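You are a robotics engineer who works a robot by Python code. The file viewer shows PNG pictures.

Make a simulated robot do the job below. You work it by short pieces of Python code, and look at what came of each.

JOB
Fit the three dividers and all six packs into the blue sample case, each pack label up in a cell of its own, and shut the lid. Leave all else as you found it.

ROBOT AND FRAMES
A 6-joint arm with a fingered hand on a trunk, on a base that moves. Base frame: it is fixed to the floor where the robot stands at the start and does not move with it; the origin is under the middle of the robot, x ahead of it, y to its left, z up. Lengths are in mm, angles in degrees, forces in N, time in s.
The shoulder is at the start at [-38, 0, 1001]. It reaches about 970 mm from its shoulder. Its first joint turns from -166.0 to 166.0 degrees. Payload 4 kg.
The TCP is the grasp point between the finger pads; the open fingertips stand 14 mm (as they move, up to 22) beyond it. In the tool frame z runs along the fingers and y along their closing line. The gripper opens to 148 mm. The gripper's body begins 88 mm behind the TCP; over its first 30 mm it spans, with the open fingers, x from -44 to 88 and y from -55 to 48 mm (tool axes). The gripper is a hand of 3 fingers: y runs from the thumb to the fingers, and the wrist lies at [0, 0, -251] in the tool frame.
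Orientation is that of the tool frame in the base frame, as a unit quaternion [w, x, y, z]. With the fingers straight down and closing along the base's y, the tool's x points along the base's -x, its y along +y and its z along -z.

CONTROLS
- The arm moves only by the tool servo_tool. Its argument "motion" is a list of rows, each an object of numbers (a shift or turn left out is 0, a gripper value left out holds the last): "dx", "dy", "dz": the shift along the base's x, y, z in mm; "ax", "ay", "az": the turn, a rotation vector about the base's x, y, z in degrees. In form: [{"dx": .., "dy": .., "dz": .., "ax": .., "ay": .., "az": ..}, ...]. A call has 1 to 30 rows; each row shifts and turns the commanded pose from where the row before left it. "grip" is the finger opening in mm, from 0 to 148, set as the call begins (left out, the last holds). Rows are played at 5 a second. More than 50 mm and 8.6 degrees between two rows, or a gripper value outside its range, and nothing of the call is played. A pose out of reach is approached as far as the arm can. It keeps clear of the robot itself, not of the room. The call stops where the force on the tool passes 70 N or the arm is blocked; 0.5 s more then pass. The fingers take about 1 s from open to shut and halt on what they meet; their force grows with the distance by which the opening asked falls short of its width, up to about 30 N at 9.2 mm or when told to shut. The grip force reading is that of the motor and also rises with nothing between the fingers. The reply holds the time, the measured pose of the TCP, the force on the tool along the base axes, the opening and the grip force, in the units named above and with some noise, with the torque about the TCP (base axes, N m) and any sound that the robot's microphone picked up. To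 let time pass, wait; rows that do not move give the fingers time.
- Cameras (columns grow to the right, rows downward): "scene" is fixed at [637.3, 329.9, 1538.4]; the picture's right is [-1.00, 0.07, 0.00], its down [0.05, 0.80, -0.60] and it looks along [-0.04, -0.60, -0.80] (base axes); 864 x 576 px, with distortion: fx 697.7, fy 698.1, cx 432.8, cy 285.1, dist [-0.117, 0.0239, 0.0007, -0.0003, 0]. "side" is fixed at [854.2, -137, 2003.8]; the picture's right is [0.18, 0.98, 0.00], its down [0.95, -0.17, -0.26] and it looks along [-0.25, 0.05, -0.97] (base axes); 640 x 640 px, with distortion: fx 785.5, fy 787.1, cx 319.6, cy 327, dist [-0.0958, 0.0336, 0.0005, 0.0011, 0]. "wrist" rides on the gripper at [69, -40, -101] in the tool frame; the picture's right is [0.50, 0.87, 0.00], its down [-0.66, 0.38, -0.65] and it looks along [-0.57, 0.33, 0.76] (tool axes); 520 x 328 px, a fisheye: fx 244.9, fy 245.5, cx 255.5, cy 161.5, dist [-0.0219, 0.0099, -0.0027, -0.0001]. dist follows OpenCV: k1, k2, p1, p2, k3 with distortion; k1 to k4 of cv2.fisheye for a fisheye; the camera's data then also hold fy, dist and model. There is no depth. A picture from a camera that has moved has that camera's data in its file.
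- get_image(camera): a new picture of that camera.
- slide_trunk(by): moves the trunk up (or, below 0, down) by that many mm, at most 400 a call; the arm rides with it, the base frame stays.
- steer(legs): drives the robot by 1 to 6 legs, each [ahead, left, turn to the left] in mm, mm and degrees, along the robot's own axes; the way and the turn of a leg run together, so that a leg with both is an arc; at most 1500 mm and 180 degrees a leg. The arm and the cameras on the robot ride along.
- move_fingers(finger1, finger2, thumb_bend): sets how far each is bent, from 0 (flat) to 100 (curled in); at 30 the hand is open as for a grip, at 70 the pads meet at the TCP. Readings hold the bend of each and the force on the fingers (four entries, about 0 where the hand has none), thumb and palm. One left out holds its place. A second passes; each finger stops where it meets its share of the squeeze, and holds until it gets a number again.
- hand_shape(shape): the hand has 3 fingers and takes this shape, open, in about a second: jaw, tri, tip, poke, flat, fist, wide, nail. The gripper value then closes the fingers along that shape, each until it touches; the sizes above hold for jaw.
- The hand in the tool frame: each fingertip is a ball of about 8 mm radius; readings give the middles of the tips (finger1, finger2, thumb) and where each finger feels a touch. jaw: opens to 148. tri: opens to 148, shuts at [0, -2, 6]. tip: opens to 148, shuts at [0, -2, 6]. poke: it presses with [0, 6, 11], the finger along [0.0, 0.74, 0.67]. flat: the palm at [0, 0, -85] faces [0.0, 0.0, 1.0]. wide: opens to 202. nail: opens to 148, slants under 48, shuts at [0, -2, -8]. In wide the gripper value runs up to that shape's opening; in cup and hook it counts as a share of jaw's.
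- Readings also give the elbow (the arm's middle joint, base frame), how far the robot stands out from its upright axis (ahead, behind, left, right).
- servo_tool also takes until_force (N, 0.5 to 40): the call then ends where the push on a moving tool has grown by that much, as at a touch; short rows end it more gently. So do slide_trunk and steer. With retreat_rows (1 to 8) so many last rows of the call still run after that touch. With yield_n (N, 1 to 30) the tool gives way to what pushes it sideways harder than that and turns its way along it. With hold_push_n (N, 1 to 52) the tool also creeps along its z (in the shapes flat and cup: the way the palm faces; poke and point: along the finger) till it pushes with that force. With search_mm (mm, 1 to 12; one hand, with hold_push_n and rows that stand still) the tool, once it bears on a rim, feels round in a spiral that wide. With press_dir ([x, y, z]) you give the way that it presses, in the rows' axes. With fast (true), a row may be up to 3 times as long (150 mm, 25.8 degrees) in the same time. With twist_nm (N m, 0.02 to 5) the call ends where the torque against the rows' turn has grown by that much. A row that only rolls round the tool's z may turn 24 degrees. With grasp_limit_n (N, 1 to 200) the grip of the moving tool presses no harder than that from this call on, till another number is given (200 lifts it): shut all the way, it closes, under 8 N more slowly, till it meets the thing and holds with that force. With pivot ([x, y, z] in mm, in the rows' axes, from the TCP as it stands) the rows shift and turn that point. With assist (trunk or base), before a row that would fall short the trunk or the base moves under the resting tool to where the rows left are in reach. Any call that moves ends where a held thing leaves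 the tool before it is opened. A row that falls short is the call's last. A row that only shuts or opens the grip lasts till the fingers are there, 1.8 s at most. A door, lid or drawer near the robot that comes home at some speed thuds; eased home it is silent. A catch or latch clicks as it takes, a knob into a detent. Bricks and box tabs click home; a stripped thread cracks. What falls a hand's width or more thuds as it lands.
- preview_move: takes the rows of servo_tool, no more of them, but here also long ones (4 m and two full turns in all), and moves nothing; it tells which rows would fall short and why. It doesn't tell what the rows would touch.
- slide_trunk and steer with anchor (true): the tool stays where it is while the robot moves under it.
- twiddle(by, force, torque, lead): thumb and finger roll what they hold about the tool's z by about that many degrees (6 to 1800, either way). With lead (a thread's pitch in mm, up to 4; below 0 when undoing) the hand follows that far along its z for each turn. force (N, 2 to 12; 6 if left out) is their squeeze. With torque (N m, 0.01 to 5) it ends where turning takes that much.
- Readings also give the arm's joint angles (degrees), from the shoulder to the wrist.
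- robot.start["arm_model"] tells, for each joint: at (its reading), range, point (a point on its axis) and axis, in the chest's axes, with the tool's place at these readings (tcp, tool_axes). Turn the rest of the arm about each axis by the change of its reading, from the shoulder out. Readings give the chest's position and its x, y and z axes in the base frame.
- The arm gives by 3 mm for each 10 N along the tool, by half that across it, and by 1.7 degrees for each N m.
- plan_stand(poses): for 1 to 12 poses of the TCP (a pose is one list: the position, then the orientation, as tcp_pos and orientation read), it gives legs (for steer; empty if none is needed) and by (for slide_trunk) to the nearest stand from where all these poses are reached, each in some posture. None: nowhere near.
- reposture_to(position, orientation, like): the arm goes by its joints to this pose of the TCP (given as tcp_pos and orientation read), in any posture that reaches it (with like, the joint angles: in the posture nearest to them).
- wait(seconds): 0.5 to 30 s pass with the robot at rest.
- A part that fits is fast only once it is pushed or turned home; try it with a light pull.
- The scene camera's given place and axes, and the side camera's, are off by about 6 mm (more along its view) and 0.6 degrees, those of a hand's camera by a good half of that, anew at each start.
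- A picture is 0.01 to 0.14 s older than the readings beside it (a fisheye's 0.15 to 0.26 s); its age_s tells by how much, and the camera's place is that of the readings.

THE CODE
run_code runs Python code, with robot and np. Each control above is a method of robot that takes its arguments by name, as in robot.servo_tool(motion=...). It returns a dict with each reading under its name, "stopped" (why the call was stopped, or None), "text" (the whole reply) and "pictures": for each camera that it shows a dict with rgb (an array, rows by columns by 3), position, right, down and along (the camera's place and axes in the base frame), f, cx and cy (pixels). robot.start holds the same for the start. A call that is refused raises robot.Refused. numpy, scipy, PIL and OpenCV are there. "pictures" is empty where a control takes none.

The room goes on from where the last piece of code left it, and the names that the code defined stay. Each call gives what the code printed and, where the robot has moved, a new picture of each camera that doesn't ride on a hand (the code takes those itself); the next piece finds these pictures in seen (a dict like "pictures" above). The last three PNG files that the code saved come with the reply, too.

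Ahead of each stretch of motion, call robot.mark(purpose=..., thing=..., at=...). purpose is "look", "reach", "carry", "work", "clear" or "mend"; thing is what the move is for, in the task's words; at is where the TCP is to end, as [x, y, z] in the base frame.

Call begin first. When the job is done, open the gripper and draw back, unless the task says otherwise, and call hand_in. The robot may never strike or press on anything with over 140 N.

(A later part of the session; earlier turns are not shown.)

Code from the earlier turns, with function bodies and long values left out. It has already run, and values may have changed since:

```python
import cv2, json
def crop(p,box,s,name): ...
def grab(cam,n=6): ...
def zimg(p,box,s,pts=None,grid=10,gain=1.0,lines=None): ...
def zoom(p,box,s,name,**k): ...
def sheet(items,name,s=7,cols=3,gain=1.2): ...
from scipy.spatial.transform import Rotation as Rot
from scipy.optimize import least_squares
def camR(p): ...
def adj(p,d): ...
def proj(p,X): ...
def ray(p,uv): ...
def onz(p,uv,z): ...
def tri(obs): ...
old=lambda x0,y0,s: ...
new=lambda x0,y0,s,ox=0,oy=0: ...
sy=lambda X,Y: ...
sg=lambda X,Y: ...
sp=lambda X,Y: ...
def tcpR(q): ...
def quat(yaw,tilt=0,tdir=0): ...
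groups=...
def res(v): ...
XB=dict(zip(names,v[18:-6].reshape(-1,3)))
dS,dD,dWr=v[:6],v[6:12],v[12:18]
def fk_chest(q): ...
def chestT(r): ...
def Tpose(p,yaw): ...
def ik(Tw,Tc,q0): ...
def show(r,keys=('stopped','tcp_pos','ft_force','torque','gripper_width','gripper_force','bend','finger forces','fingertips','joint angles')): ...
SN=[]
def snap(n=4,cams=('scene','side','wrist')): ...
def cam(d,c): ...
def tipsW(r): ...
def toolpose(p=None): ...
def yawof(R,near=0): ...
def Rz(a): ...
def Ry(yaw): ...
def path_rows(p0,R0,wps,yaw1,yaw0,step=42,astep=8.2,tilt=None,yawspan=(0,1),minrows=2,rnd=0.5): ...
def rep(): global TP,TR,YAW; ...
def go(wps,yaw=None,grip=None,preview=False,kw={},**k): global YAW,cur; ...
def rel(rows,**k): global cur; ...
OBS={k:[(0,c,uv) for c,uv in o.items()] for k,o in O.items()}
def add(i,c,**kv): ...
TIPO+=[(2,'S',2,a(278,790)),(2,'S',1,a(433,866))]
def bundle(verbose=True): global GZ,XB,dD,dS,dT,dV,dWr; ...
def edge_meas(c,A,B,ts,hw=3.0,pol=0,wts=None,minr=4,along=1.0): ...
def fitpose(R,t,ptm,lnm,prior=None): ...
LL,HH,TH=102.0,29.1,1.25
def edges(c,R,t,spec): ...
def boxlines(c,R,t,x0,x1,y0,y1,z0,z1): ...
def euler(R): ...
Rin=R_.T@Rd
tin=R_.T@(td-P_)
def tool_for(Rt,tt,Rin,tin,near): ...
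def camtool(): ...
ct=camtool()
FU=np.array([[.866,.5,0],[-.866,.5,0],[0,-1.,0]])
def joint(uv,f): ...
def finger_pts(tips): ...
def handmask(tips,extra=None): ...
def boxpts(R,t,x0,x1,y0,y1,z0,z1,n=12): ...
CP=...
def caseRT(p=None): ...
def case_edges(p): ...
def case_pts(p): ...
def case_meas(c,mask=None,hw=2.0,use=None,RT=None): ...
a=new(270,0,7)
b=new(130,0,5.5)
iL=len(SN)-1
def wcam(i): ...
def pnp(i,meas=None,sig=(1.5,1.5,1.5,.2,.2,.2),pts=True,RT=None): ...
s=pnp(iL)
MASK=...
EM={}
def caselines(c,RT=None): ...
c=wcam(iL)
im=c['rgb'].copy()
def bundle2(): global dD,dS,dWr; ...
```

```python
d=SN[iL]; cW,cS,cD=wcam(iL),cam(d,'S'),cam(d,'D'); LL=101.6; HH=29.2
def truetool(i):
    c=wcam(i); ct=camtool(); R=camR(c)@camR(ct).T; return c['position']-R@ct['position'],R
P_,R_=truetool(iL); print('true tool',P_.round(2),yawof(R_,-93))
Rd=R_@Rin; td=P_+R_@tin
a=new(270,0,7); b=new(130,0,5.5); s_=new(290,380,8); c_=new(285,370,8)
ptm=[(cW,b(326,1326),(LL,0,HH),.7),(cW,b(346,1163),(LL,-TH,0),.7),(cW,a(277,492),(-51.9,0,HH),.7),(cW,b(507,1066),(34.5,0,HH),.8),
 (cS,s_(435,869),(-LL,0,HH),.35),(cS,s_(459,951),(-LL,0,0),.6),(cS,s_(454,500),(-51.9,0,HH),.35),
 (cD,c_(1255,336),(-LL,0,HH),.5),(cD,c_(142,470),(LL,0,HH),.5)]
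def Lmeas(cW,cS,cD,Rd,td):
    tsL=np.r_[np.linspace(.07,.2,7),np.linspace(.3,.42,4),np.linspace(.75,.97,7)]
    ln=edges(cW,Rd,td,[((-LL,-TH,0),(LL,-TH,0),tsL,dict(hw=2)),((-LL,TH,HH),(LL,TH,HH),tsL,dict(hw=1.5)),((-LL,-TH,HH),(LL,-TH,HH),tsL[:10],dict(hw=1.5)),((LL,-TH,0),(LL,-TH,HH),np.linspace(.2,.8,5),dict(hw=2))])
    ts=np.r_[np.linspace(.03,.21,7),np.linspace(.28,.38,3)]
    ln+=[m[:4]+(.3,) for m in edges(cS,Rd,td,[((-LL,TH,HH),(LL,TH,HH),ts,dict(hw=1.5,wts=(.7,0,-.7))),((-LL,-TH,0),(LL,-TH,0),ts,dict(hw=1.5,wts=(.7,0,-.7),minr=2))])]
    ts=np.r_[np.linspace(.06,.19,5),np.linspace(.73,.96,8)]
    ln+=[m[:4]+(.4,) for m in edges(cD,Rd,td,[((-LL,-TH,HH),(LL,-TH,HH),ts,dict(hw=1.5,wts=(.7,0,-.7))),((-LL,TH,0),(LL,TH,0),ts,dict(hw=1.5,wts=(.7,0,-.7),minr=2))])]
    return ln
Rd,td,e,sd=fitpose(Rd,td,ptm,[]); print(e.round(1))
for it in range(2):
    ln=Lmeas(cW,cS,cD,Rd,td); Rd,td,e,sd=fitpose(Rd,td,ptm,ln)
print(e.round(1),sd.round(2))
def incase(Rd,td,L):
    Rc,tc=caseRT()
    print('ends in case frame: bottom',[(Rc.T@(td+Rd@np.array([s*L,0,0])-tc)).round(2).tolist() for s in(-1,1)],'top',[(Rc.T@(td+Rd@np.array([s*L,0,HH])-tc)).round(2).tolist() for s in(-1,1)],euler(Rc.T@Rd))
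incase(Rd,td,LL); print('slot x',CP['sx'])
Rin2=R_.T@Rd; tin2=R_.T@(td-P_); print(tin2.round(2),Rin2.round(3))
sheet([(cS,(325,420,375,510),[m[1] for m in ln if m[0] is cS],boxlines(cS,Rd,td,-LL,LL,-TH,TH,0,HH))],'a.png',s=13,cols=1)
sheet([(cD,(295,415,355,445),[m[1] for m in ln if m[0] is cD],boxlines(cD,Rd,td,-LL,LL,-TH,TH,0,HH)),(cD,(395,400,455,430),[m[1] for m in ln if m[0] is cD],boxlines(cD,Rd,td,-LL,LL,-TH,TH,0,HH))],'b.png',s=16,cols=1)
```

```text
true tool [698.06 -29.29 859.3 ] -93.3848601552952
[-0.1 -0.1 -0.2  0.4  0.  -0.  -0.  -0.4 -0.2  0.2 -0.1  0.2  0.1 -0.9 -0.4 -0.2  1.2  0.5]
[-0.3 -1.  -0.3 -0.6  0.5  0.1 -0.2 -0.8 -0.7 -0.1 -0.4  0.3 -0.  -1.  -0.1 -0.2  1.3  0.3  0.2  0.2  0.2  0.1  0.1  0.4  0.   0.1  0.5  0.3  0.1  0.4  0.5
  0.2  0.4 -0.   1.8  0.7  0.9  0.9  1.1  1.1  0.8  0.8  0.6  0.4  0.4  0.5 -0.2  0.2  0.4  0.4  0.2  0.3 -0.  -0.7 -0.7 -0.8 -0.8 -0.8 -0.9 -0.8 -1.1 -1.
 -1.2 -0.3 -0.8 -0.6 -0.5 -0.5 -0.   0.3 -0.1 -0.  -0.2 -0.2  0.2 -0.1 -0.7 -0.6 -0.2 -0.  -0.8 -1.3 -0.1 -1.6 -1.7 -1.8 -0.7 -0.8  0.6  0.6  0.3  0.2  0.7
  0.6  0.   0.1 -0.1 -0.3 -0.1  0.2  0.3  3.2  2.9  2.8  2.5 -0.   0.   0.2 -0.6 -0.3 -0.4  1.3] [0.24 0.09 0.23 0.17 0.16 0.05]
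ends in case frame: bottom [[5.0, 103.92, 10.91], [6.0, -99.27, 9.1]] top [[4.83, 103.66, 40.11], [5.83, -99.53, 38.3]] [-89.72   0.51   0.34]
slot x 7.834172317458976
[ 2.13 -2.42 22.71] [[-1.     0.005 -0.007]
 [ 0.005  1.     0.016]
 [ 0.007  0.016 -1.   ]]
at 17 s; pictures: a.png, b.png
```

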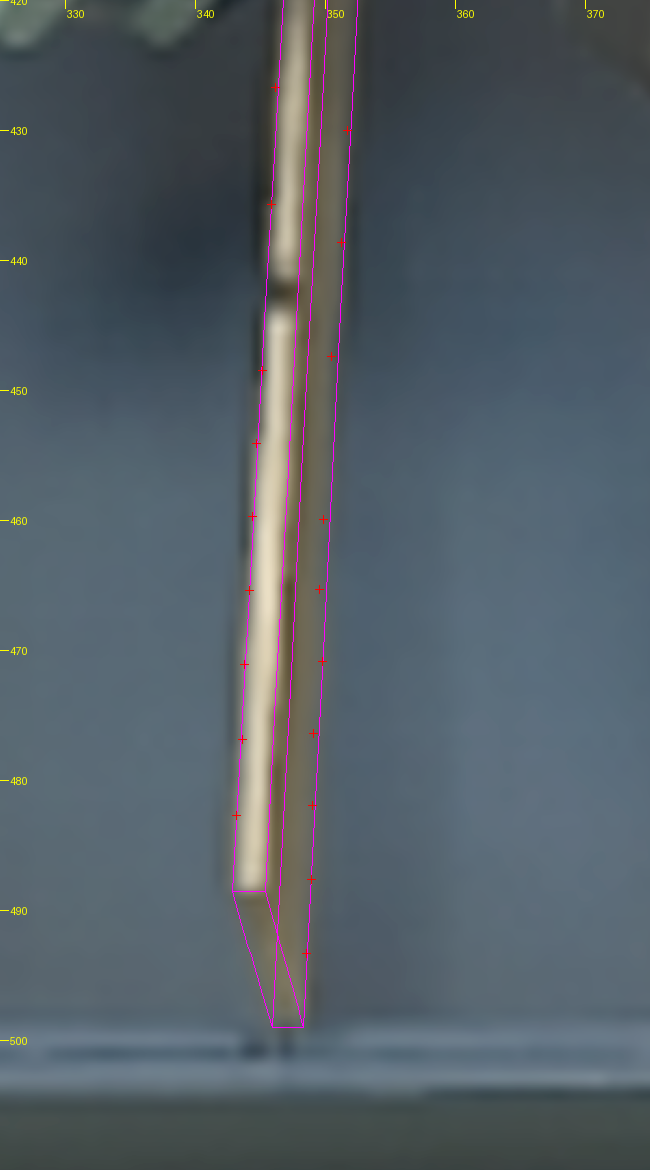

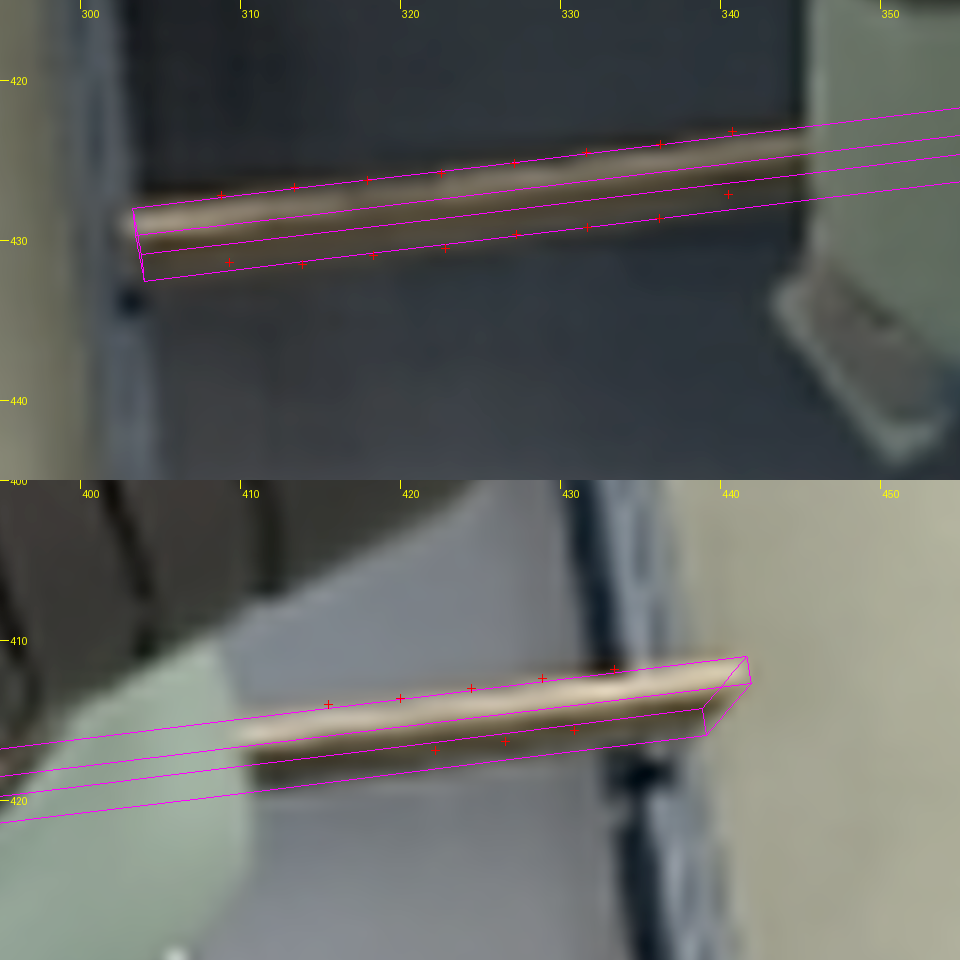

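```python
def corr(Rd,td,Rt,tt,P_):
    dR=Rt@Rd.T; a=np.degrees(Rot.from_matrix(dR).as_rotvec()); Pn=tt+dR@(P_-td); return Pn-P_,a
Rc,tc=caseRT(); Rt=Rc@Rz(-90)
dp,da=corr(Rd,td,Rt,tc+Rc@np.array([CP['sx'],0,2.2]),P_); print(dp,da)
Rin,tin=Rin2,tin2
robot.mark(purpose='carry',thing='long divider',at=[float(x) for x in P_+dp+[0,0,-25]])
rel([np.r_[dp*[.6,.6,.5],da*.6],np.r_[dp*[.4,.4,.5],da*.4],[0,0,0]])
def locate(i,extra,hw=(4,2,1.5),use=None):
    MASK[i]=handmask(SN[i]['r']['fingertips'],extra)
    for h in hw:
        m=case_meas(wcam(i),MASK[i],hw=h,use=use); s=pnp(i,m)
    e=s.fun[6:]; print('view',i,'n',len(m),'rms',np.sqrt((e**2).mean()).round(2),'dV',s.x.round(2)); return m
d=snap(6); i=len(SN)-1; dV[i]=dV[iL].copy()
m=locate(i,[boxpts(Rin,tin,-LL,LL,-TH,TH,0,HH)])
cW,cS,cD=wcam(i),cam(d,'S'),cam(d,'D'); P_,R_=truetool(i); Rd=R_@Rin; td=P_+R_@tin; incase(Rd,td,LL)
zoom(cW,(110,0,430,250),4.5,'a.png',gain=1.4,pts=[q for _,q in m],lines=caselines(cW)+boxlines(cW,Rd,td,-LL,LL,-TH,TH,0,HH))
sheet([(cS,(330,475,365,515)),(cS,(330,475,365,515),None,boxlines(cS,Rd,td,-LL,LL,-TH,TH,0,HH))],'b.png',s=18,cols=2)
sheet([(cD,(292,418,332,446)),(cD,(410,402,450,430)),(cD,(292,418,332,446),None,boxlines(cD,Rd,td,-LL,LL,-TH,TH,0,HH)),(cD,(410,402,450,430),None,boxlines(cD,Rd,td,-LL,LL,-TH,TH,0,HH))],'c.png',s=17,cols=2)
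```

```text
[ 2.32683553 -2.27372401 -7.79860561] [-0.48861933  0.36501636 -0.28163318]
t 17.7 stop: None | TP [702.48 -31.07 851.63] yaw -93.86 ztilt [1.39 0.15] | read [702.4, -30.1, 852.4] F [0.3, -0.1, 1.1] T [-0.03, 0.01, 0.0] w 2.2 gf 29.9
   tips [[4.5, 2.5, 4.7], [-4.1, 2.4, 4.4], [0.2, -8.2, 5.0]] bend [71.0, 71.0, 69.0] ff [0.1, 0.1, 0.0, 0.0, 28.4, 0.1] q [-14.2, 15.0, 0.0, 109.1, -4.1, 43.7, 21.0]
   >> ['touch: [-, -, [-0.2, -4.2, 5.7]]', "joints allow a turn about the tool's z of: [150.0, -190.0]"]
view 7 n 60 rms 0.44 dV [-1.6  -0.26 -0.55 -0.09 -0.13 -0.12]
ends in case frame: bottom [[8.5, 101.8, 3.5], [7.83, -101.39, 1.86]] top [[8.32, 101.56, 32.7], [7.65, -101.63, 31.05]] [-90.19   0.46   0.36]
at 18 s; pictures: scene, side, a.png, b.png, c.png
```

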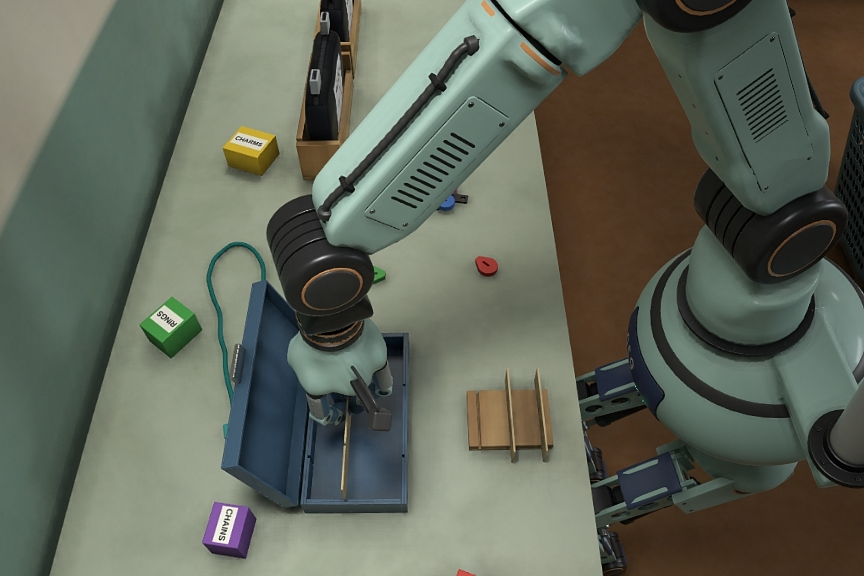

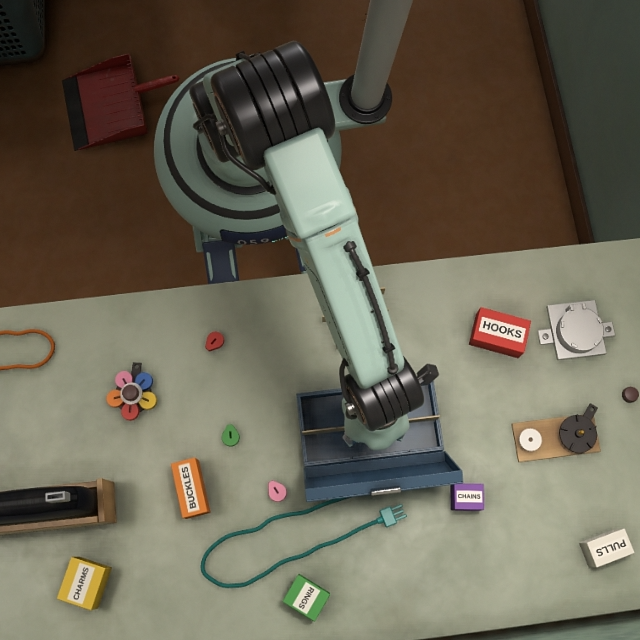

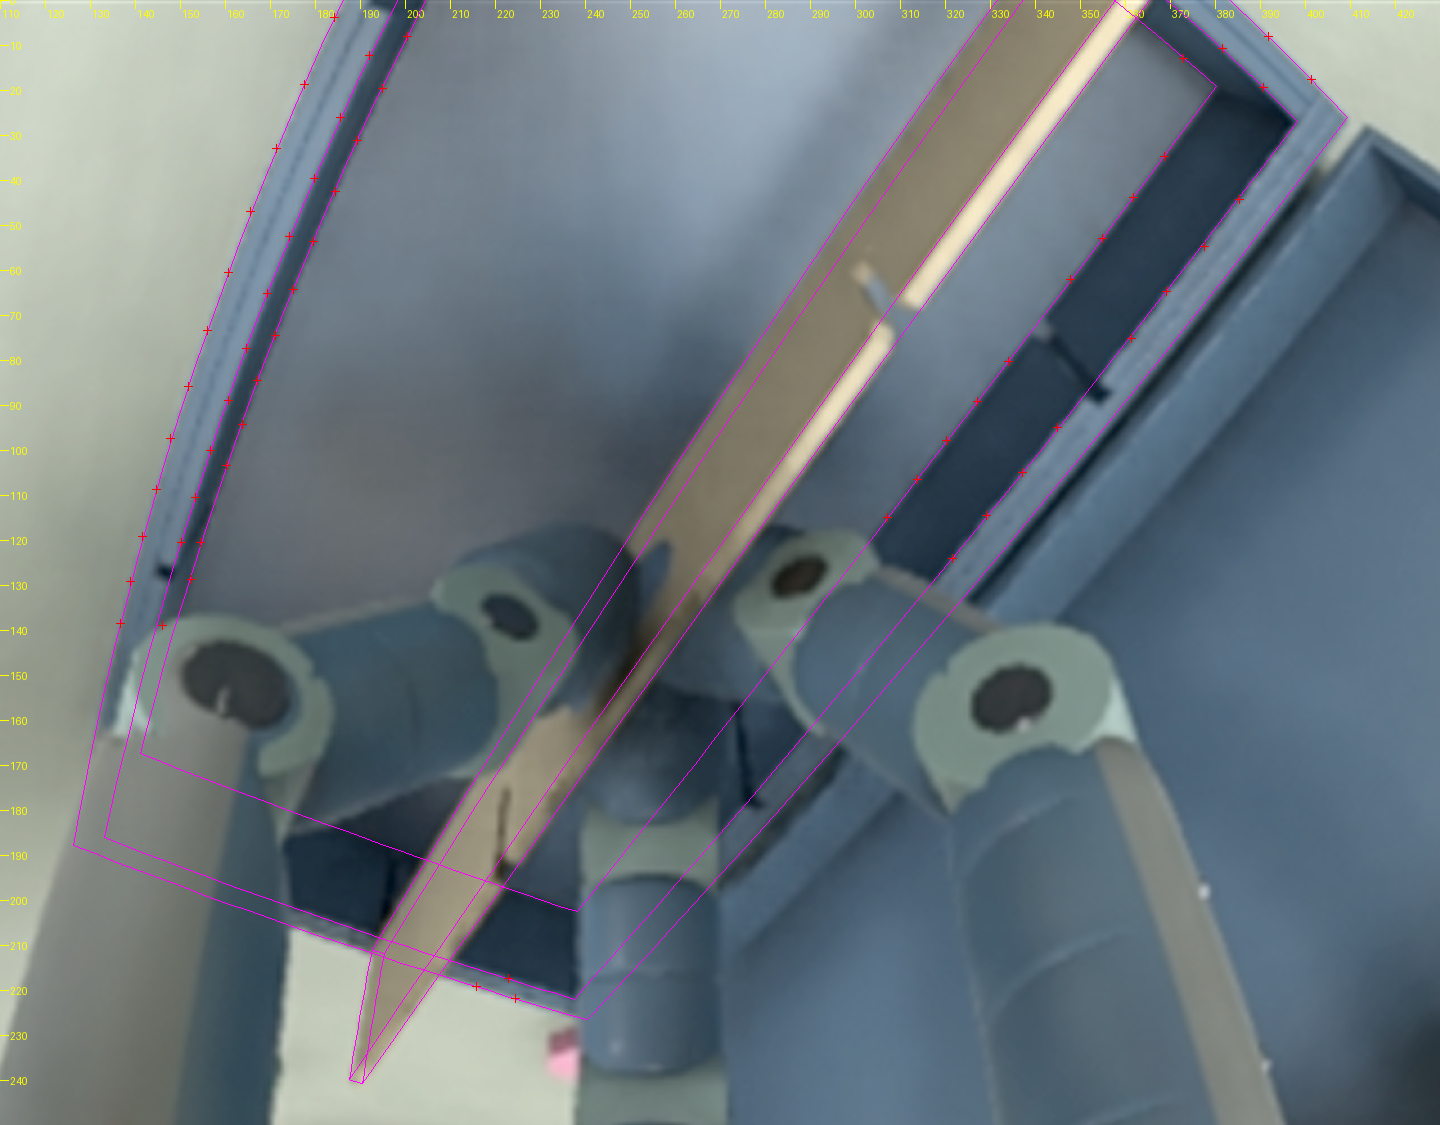

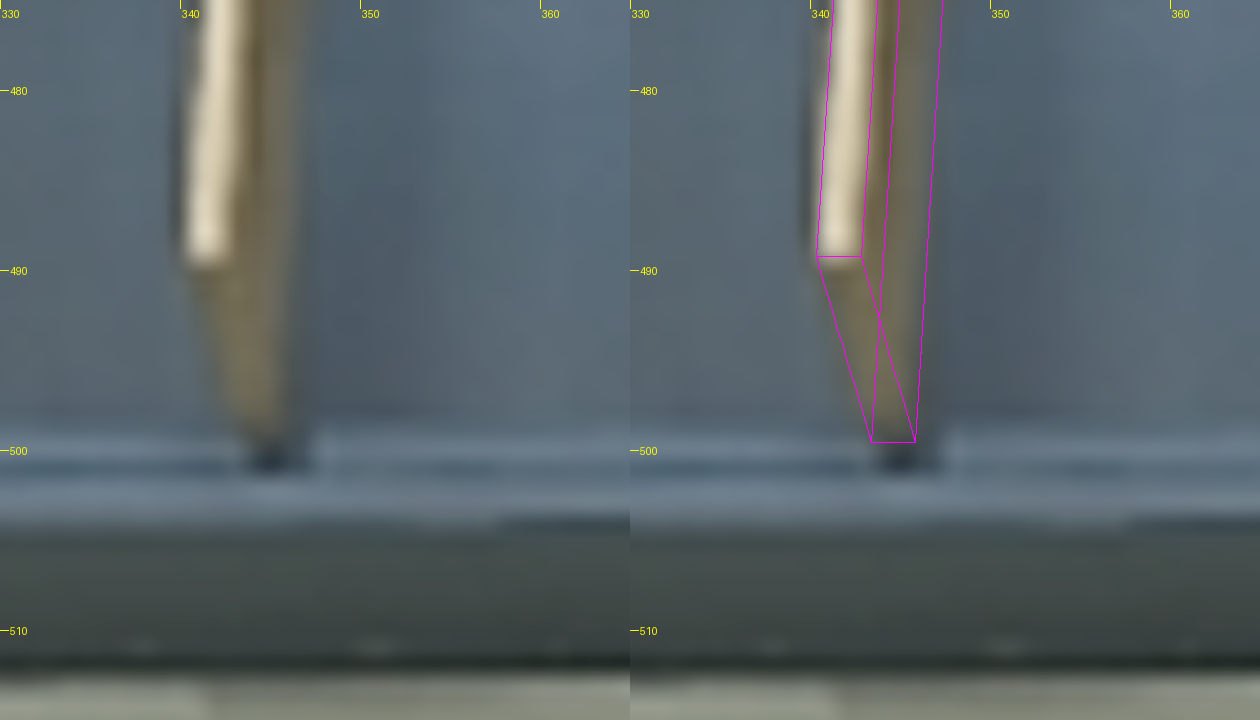

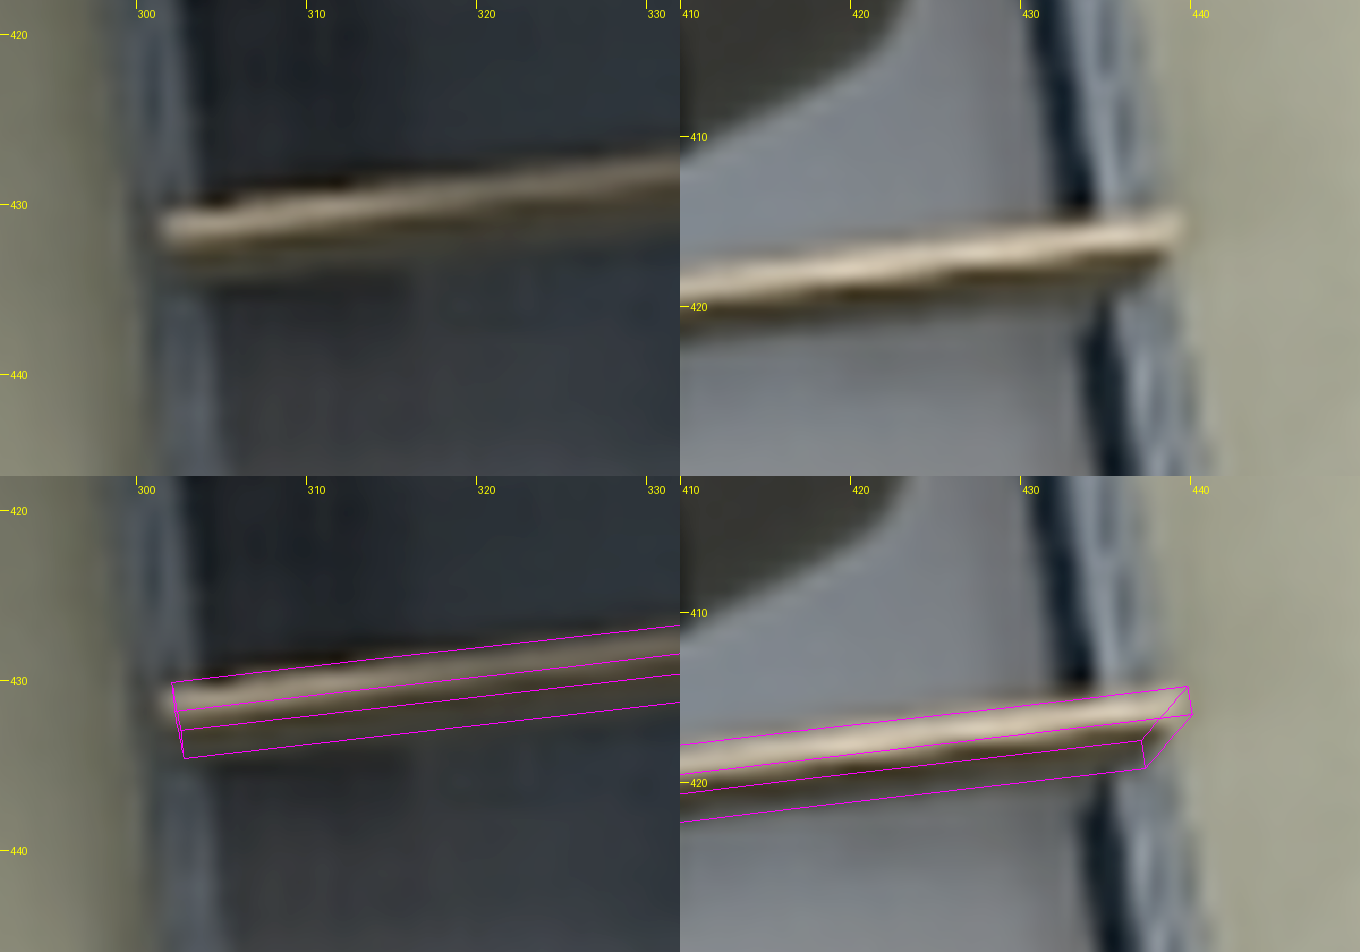

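```python
rel([[-0.3,0,-1.5],[0,0,-2],[0,0,-2],[0,0,-2],[0,0,-2.5]],until_force=3)
def lookL():
    global cW,cS,cD,P_,R_,Rd,td,d,i
    d=snap(4); i=len(SN)-1; dV[i]=dV[i-1].copy()
    m=locate(i,[boxpts(Rin,tin,-LL,LL,-TH,TH,0,HH)])
    cW,cS,cD=wcam(i),cam(d,'S'),cam(d,'D'); P_,R_=truetool(i); Rd=R_@Rin; td=P_+R_@tin; incase(Rd,td,LL)
    zoom(cW,(110,0,430,250),4.5,'a.png',gain=1.4,lines=boxlines(cW,Rd,td,-LL,LL,-TH,TH,0,HH))
    sheet([(cS,(330,475,365,515)),(cS,(330,475,365,515),None,boxlines(cS,Rd,td,-LL,LL,-TH,TH,0,HH))],'b.png',s=14,cols=2)
lookL()
```

```text
t 19.2 stop: None | TP [699.54 -31.27 841.86] yaw -94.00 ztilt [ 1.41 -0.03] | read [701.1, -29.3, 841.5] F [1.0, 0.3, 1.8] T [-0.06, -0.02, -0.01] w 2.2 gf 29.7
   tips [[4.5, 2.5, 4.7], [-4.1, 2.4, 4.4], [0.2, -8.2, 5.0]] bend [71.0, 71.0, 69.0] ff [0.0, 0.1, 0.1, 0.0, 28.3, 0.0] q [-14.3, 15.9, 0.0, 109.7, -4.5, 42.3, 21.4]
   >> ['touch: [-, -, [-0.4, -4.3, 4.9]]', "joints allow a turn about the tool's z of: [150.0, -190.0]"]
view 8 n 49 rms 1.03 dV [-5.99  2.4  -1.54  0.46  1.26  0.84]
ends in case frame: bottom [[5.09, 100.97, -2.59], [4.74, -102.15, -8.25]] top [[4.28, 100.16, 26.59], [3.94, -102.96, 20.92]] [-90.1    1.6    1.58]
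at 19 s; pictures: scene, side, a.png, b.png
```

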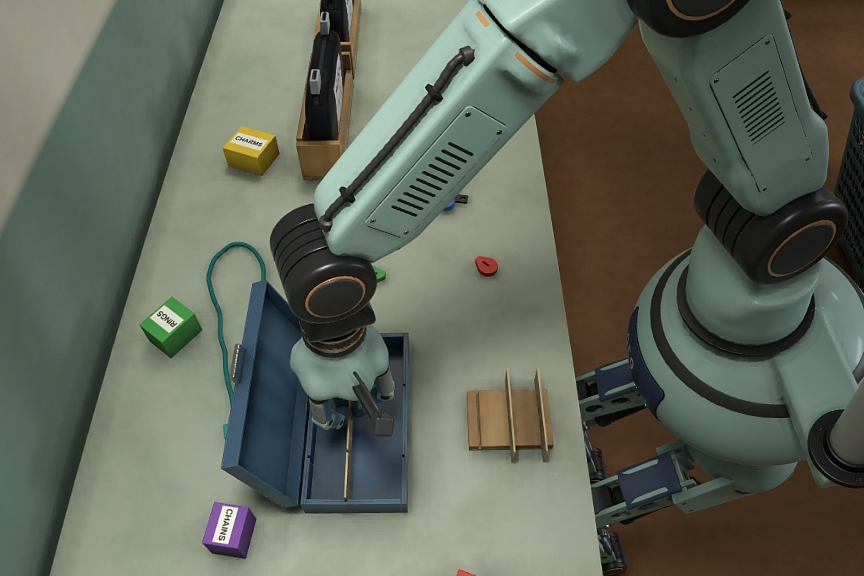

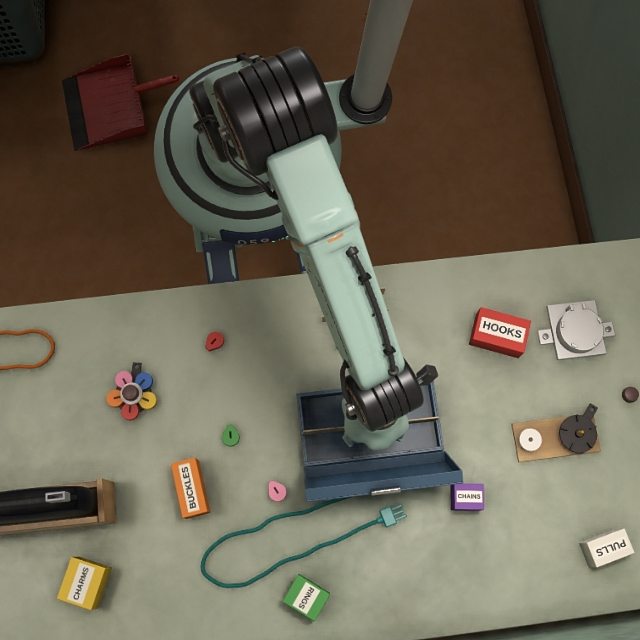

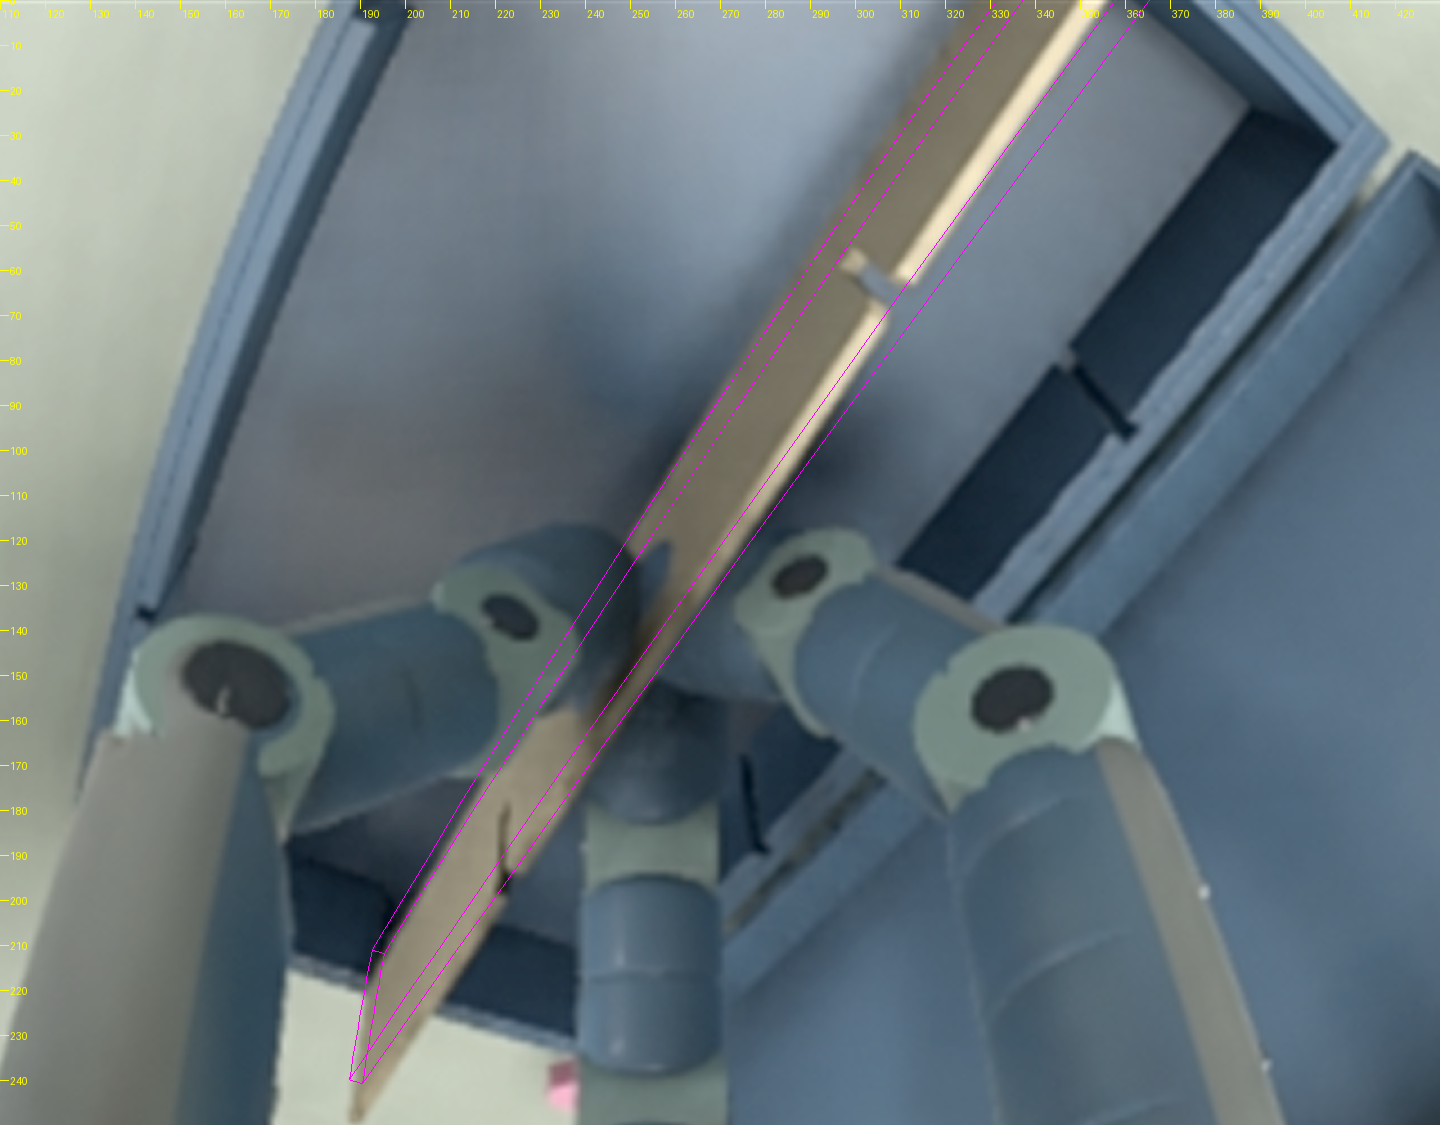

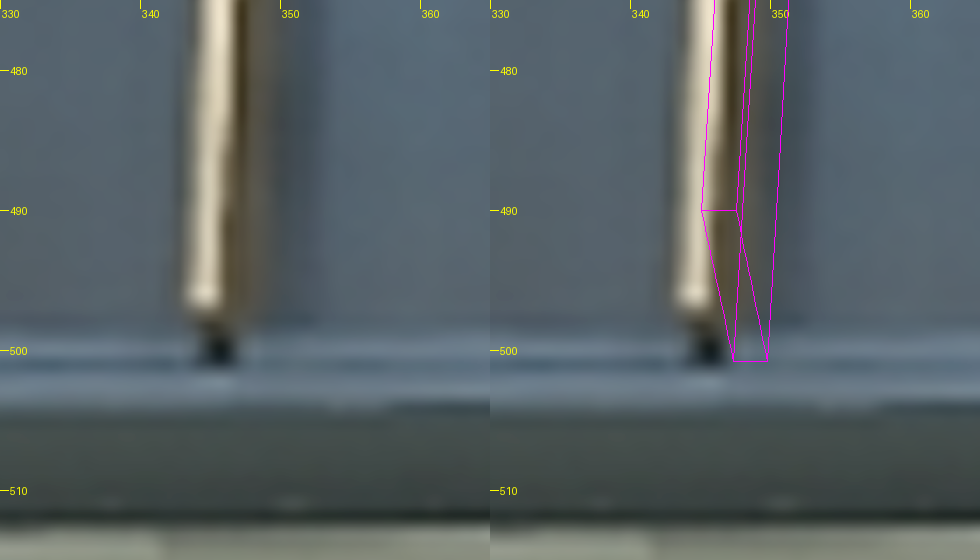

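```python
zoom(cW,(165,170,245,255),14,'a.png',gain=1.8)
sheet([(cD,(292,418,332,446)),(cD,(410,402,450,430))],'b.png',s=17,cols=2,gain=1.5)
a=new(110,0,4.5)
add(i,'W',s_h2=a(1126,431),c_hp=a(1391,145),i_hp=a(1339,145),f_hp=a(1253,109),s_h1=a(762,850),s_n1=a(146,609))
dV[i]=np.zeros(6); s=pnp(i); print(s.x.round(2),s.fun.round(1))
m=locate(i,[boxpts(Rin,tin,-LL,LL,-TH-2,TH+2,0,HH)],hw=(2,1.5))
cW=wcam(i); P_,R_=truetool(i); print(P_,yawof(R_,-90))
zoom(cW,(110,0,430,250),4.5,'c.png',gain=1.4,pts=[q for _,q in m],lines=caselines(cW))
```

```text
[ 0.32  0.31 -0.45  0.01  0.05 -0.3 ] [ 0.2  0.2 -0.3  0.   0.2 -1.5 -0.   0.6  0.2 -0.3  0.3  0.1 -0.  -0.4  0.3  0.9 -0.9 -0.8]
view 8 n 59 rms 0.36 dV [ 0.66  0.22 -0.2  -0.04 -0.03 -0.3 ]
[700.09418388 -31.12430851 842.23152935] -93.79331660246835
at 19 s; pictures: a.png, b.png, c.png
```

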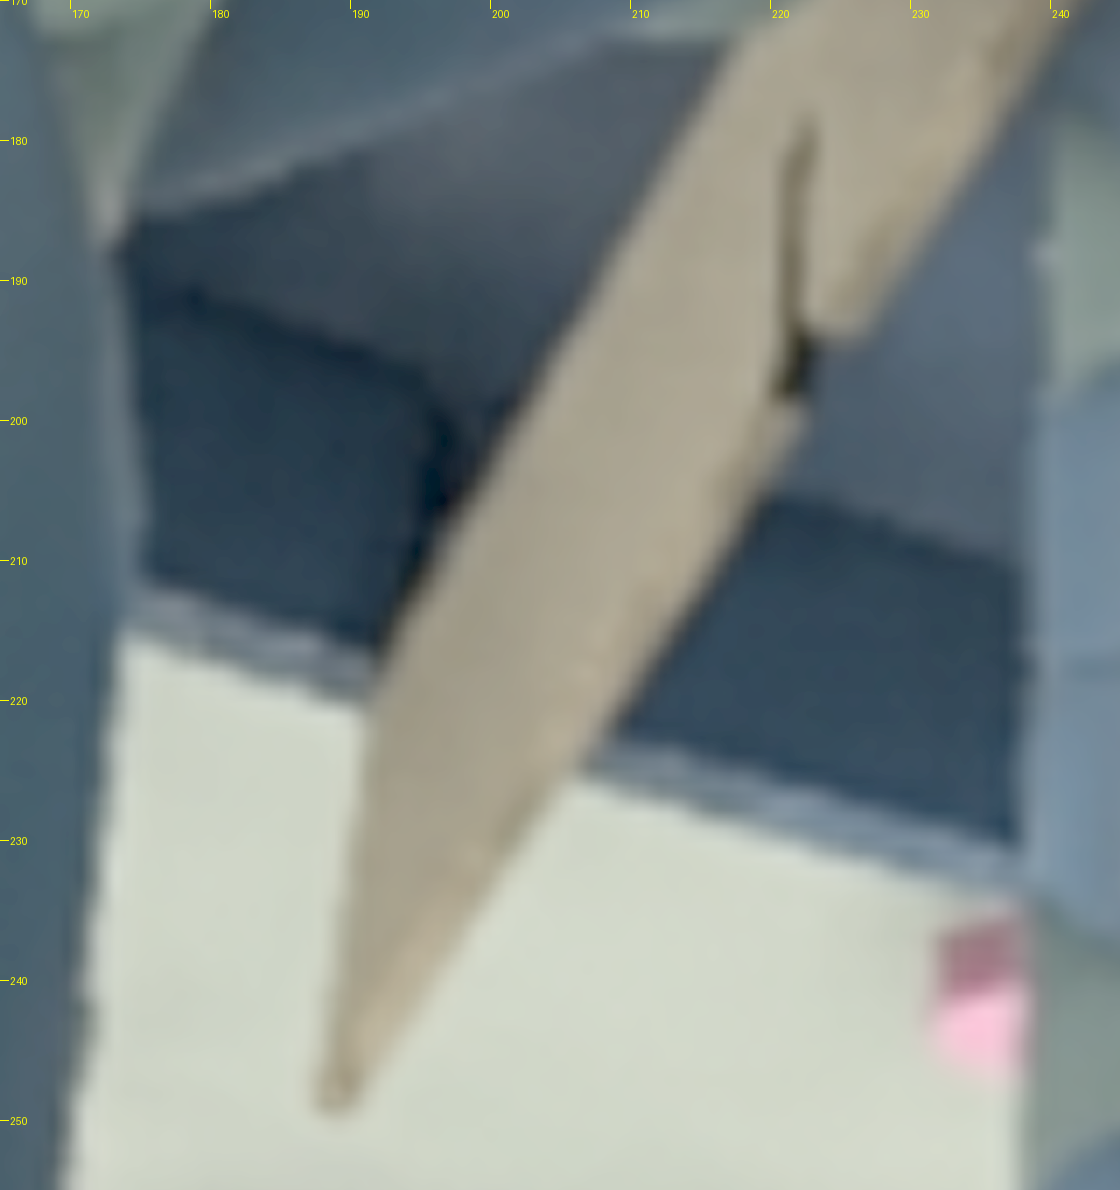

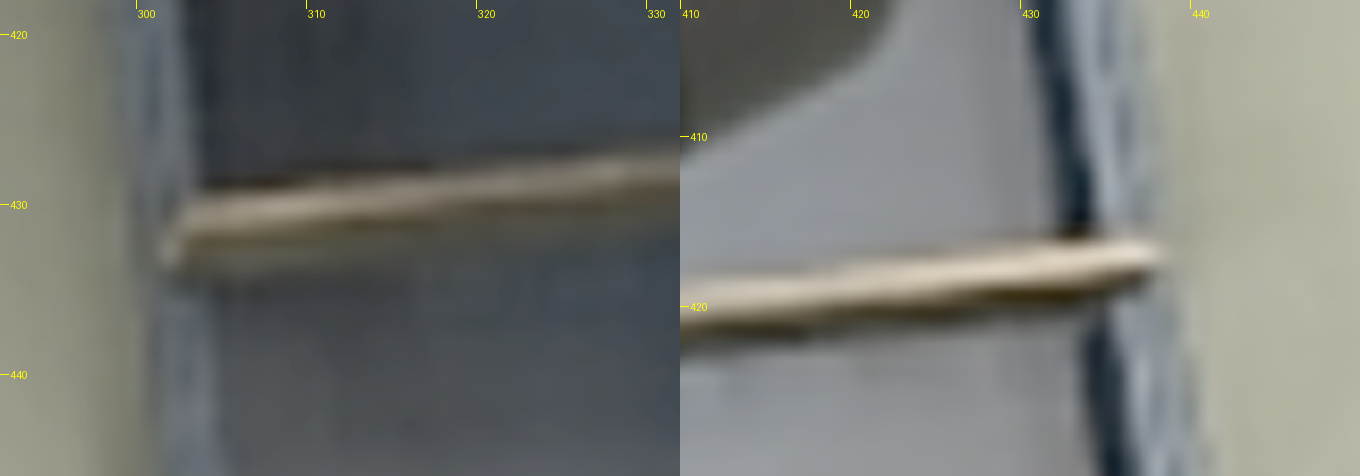

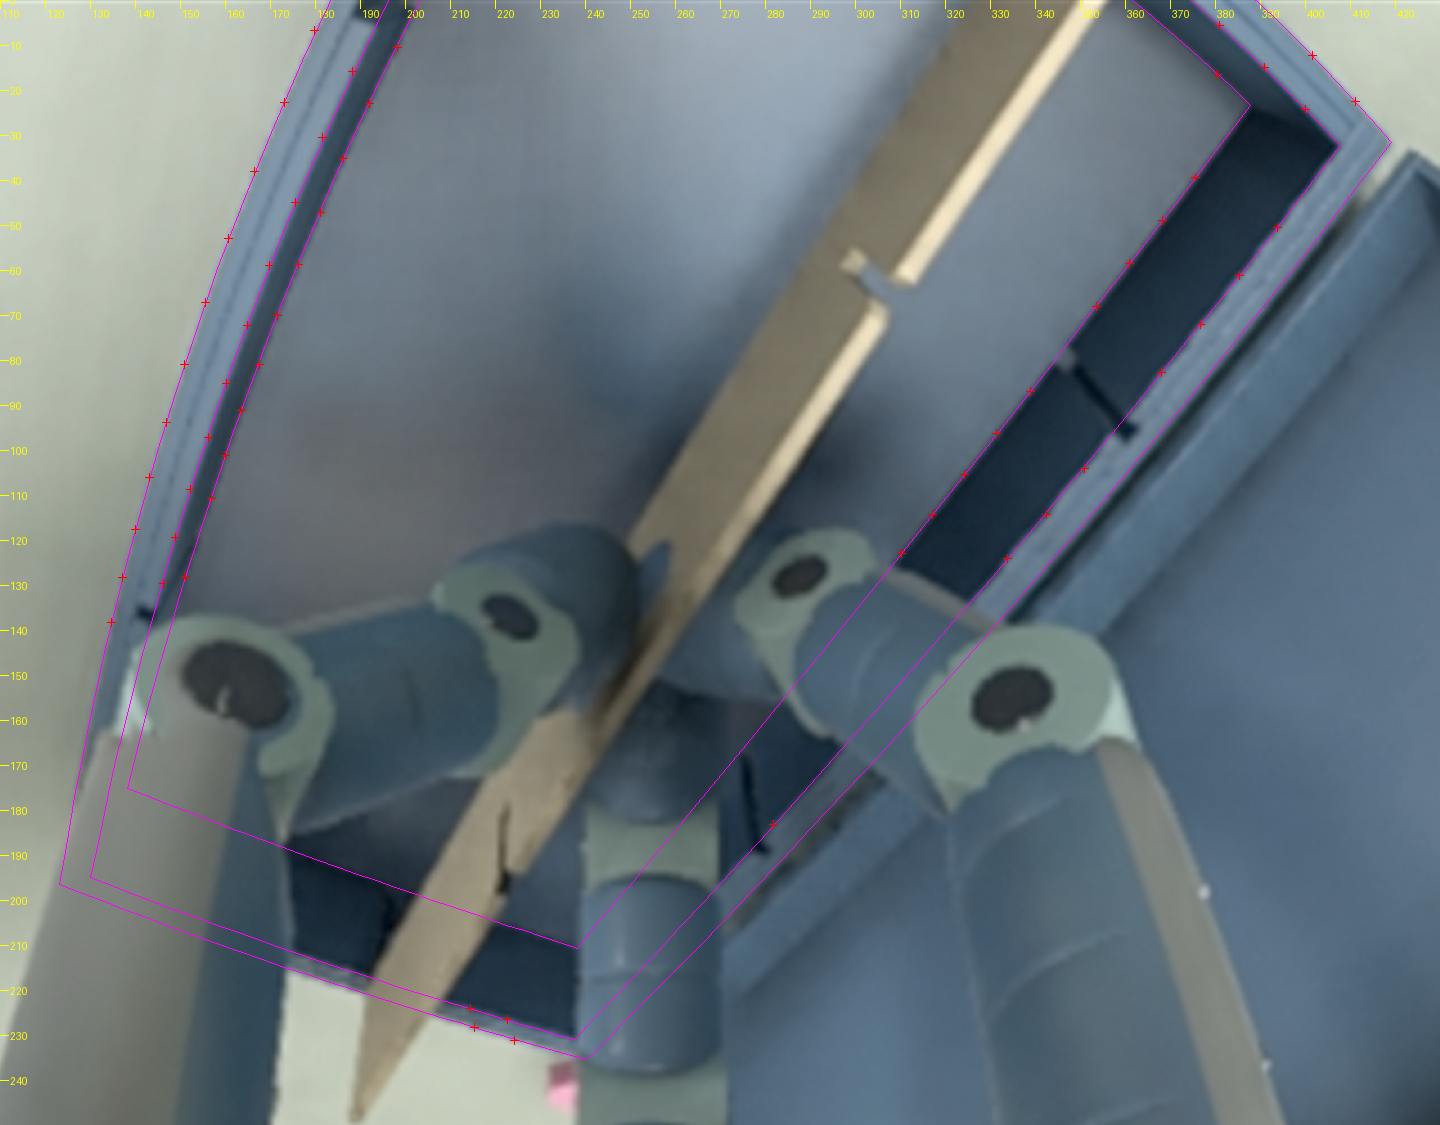

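```python
a=new(110,0,4.5); b=new(165,170,14); s_=new(330,475,14); c1=new(292,418,17); c2=new(410,402,17,680,0)
ptm=[(cW,b(335,1112),(LL,0,HH),.7),(cW,b(372,705),(LL,-TH,0),.7),(cW,a(891,296),(-51.9,0,HH),.7),(cW,b(812,372),(34.5,0,HH),.8),
 (cS,s_(204,308),(-LL,0,HH),.35),(cD,c2(1165,255),(-LL,0,HH),.5),(cD,c1(184,217),(LL,0,HH),.5),(cD,c1(163,255),(LL,0,0),.6)]
Rd=R_@Rin; td=P_+R_@tin
Rd,td,e,sd=fitpose(Rd,td,ptm,[],prior=[5,5,5,1,10,2]); print(e.round(1)); incase(Rd,td,LL)
for it in range(2):
    ln=Lmeas(cW,cS,cD,Rd,td); Rd,td,e,sd=fitpose(Rd,td,ptm,ln)
print(e.round(1),sd.round(2)); incase(Rd,td,LL); print((R_.T@(td-P_)).round(2),(R_.T@Rd).round(3))
```

```text
[-0.4  0.2 -0.6  0.2  0.1 -0.3 -0.2 -0.7 -0.4 -0.6 -0.3 -0.4  0.7  0.6  0.5  1.6  0.4  0.  -0.1 -0.2 -0.5  0.1]
ends in case frame: bottom [[7.74, 99.72, -16.2], [7.9, -102.73, 1.24]] top [[7.66, 102.23, 12.89], [7.82, -100.22, 30.33]] [-89.96  -4.92   0.16]
[-1.1  0.4 -0.9  0.3  0.7 -0.7 -0.7 -0.4 -0.4 -0.5  0.3 -0.8  1.  -0.1  0.8  1.2  1.2  0.3  0.6  0.5  0.2  0.5  0.2  0.1  0.3  0.   0.2  0.   0.3  0.3  0.3
  0.4  0.   0.9  0.7  0.7  0.7  0.9  0.6  0.7  0.5 -0.1 -0.   0.5 -0.1 -0.  -1.   0.5  0.1 -0.1  0.4 -0.9 -0.9 -1.  -1.  -0.9 -0.8 -0.9 -1.2 -1.2 -1.  -0.7
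 -1.1 -1.5 -1.4  0.1 -0.1  0.   0.1 -0.2  0.4  0.3  0.4 -0.4 -0.2 -3.3 -0.2 -0.6 -0.3 -0.5 -1.5 -0.7 -1.1 -0.5 -0.1  0.9  0.7  0.8  0.2  0.6  0.   0.5  0.6
  0.6  1.   1.   1.1  0.9  0.4  0.1  0.5  0.9  1.7] [0.26 0.09 0.27 0.18 0.18 0.06]
ends in case frame: bottom [[7.78, 100.15, -15.27], [7.61, -102.35, 1.64]] top [[7.53, 102.58, 13.83], [7.36, -99.92, 30.73]] [-90.05  -4.77   0.5 ]
[ 0.49 -2.35 22.47] [[-0.997  0.007  0.082]
 [ 0.008  1.     0.012]
 [-0.082  0.013 -0.997]]
at 19 s; pictures: none, as the robot has not moved
```

```python
robot.mark(purpose='mend',thing='long divider',at=[700,-31,848])
Rc,tc=caseRT(); ex,ey=Rc[:,0],Rc[:,1]
piv=td+Rd@np.array([LL,0,0]); dR=Rot.from_rotvec(np.radians(3.3)*ex).as_matrix(); dp=piv+dR@(P_-piv)-P_; print(dp)
Rin=R_.T@Rd; tin=R_.T@(td-P_)
st3=np.r_[dp+ey*1.0,ex*3.3]/3
rel([st3,st3,st3,np.r_[ey*.5,0,0,0],[0,0,0]],until_force=3)
def fitL():
    global cW,cS,cD,P_,R_,Rd,td,d,i,Rin,tin
    d=snap(4); i=len(SN)-1; dV[i]=np.zeros(6)
    m=locate(i,[boxpts(Rin,tin,-LL,LL,-TH-2,TH+2,0,HH)],hw=(5,3,2,1.5))
    cW,cS,cD=wcam(i),cam(d,'S'),cam(d,'D'); P_,R_=truetool(i); Rd=R_@Rin; td=P_+R_@tin; incase(Rd,td,LL)
    zoom(cW,(110,0,430,270),4.5,'a.png',gain=1.4,lines=boxlines(cW,Rd,td,-LL,LL,-TH,TH,0,HH),pts=[q for _,q in m])
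    sheet([(cS,(330,475,365,515)),(cS,(330,475,365,515),None,boxlines(cS,Rd,td,-LL,LL,-TH,TH,0,HH))],'b.png',s=14,cols=2)
    sheet([(cD,(292,418,332,446)),(cD,(410,402,450,430))],'c.png',s=17,cols=2,gain=1.5)
fitL()
```

```text
[-0.05772203 -0.97476378  5.77793378]
t 20.3 stop: None | TP [699.91 -30.98 847.52] yaw -93.87 ztilt [1.18 2.88] | read [700.4, -29.5, 846.7] F [-0.4, 0.3, 0.0] T [-0.02, -0.01, 0.01] w 2.2 gf 30.3
   tips [[4.5, 2.5, 4.7], [-4.1, 2.4, 4.4], [0.2, -8.2, 5.0]] bend [71.0, 71.0, 69.0] ff [0.1, 0.0, 0.0, 0.0, 28.3, 0.0] q [-12.6, 15.1, 0.0, 109.9, 0.6, 42.3, 16.1]
   >> ['touch: [-, -, [0.0, -4.0, 4.1]]', "joints allow a turn about the tool's z of: [150.0, -190.0]"]
view 9 n 59 rms 0.26 dV [ 0.16 -0.29  0.18 -0.01 -0.03 -0.1 ]
ends in case frame: bottom [[7.51, 101.88, -4.93], [7.35, -101.22, 1.41]] top [[7.41, 102.79, 24.26], [7.24, -100.31, 30.6]] [-90.05  -1.79   0.2 ]
at 20 s; pictures: scene, side, a.png, b.png, c.png
```

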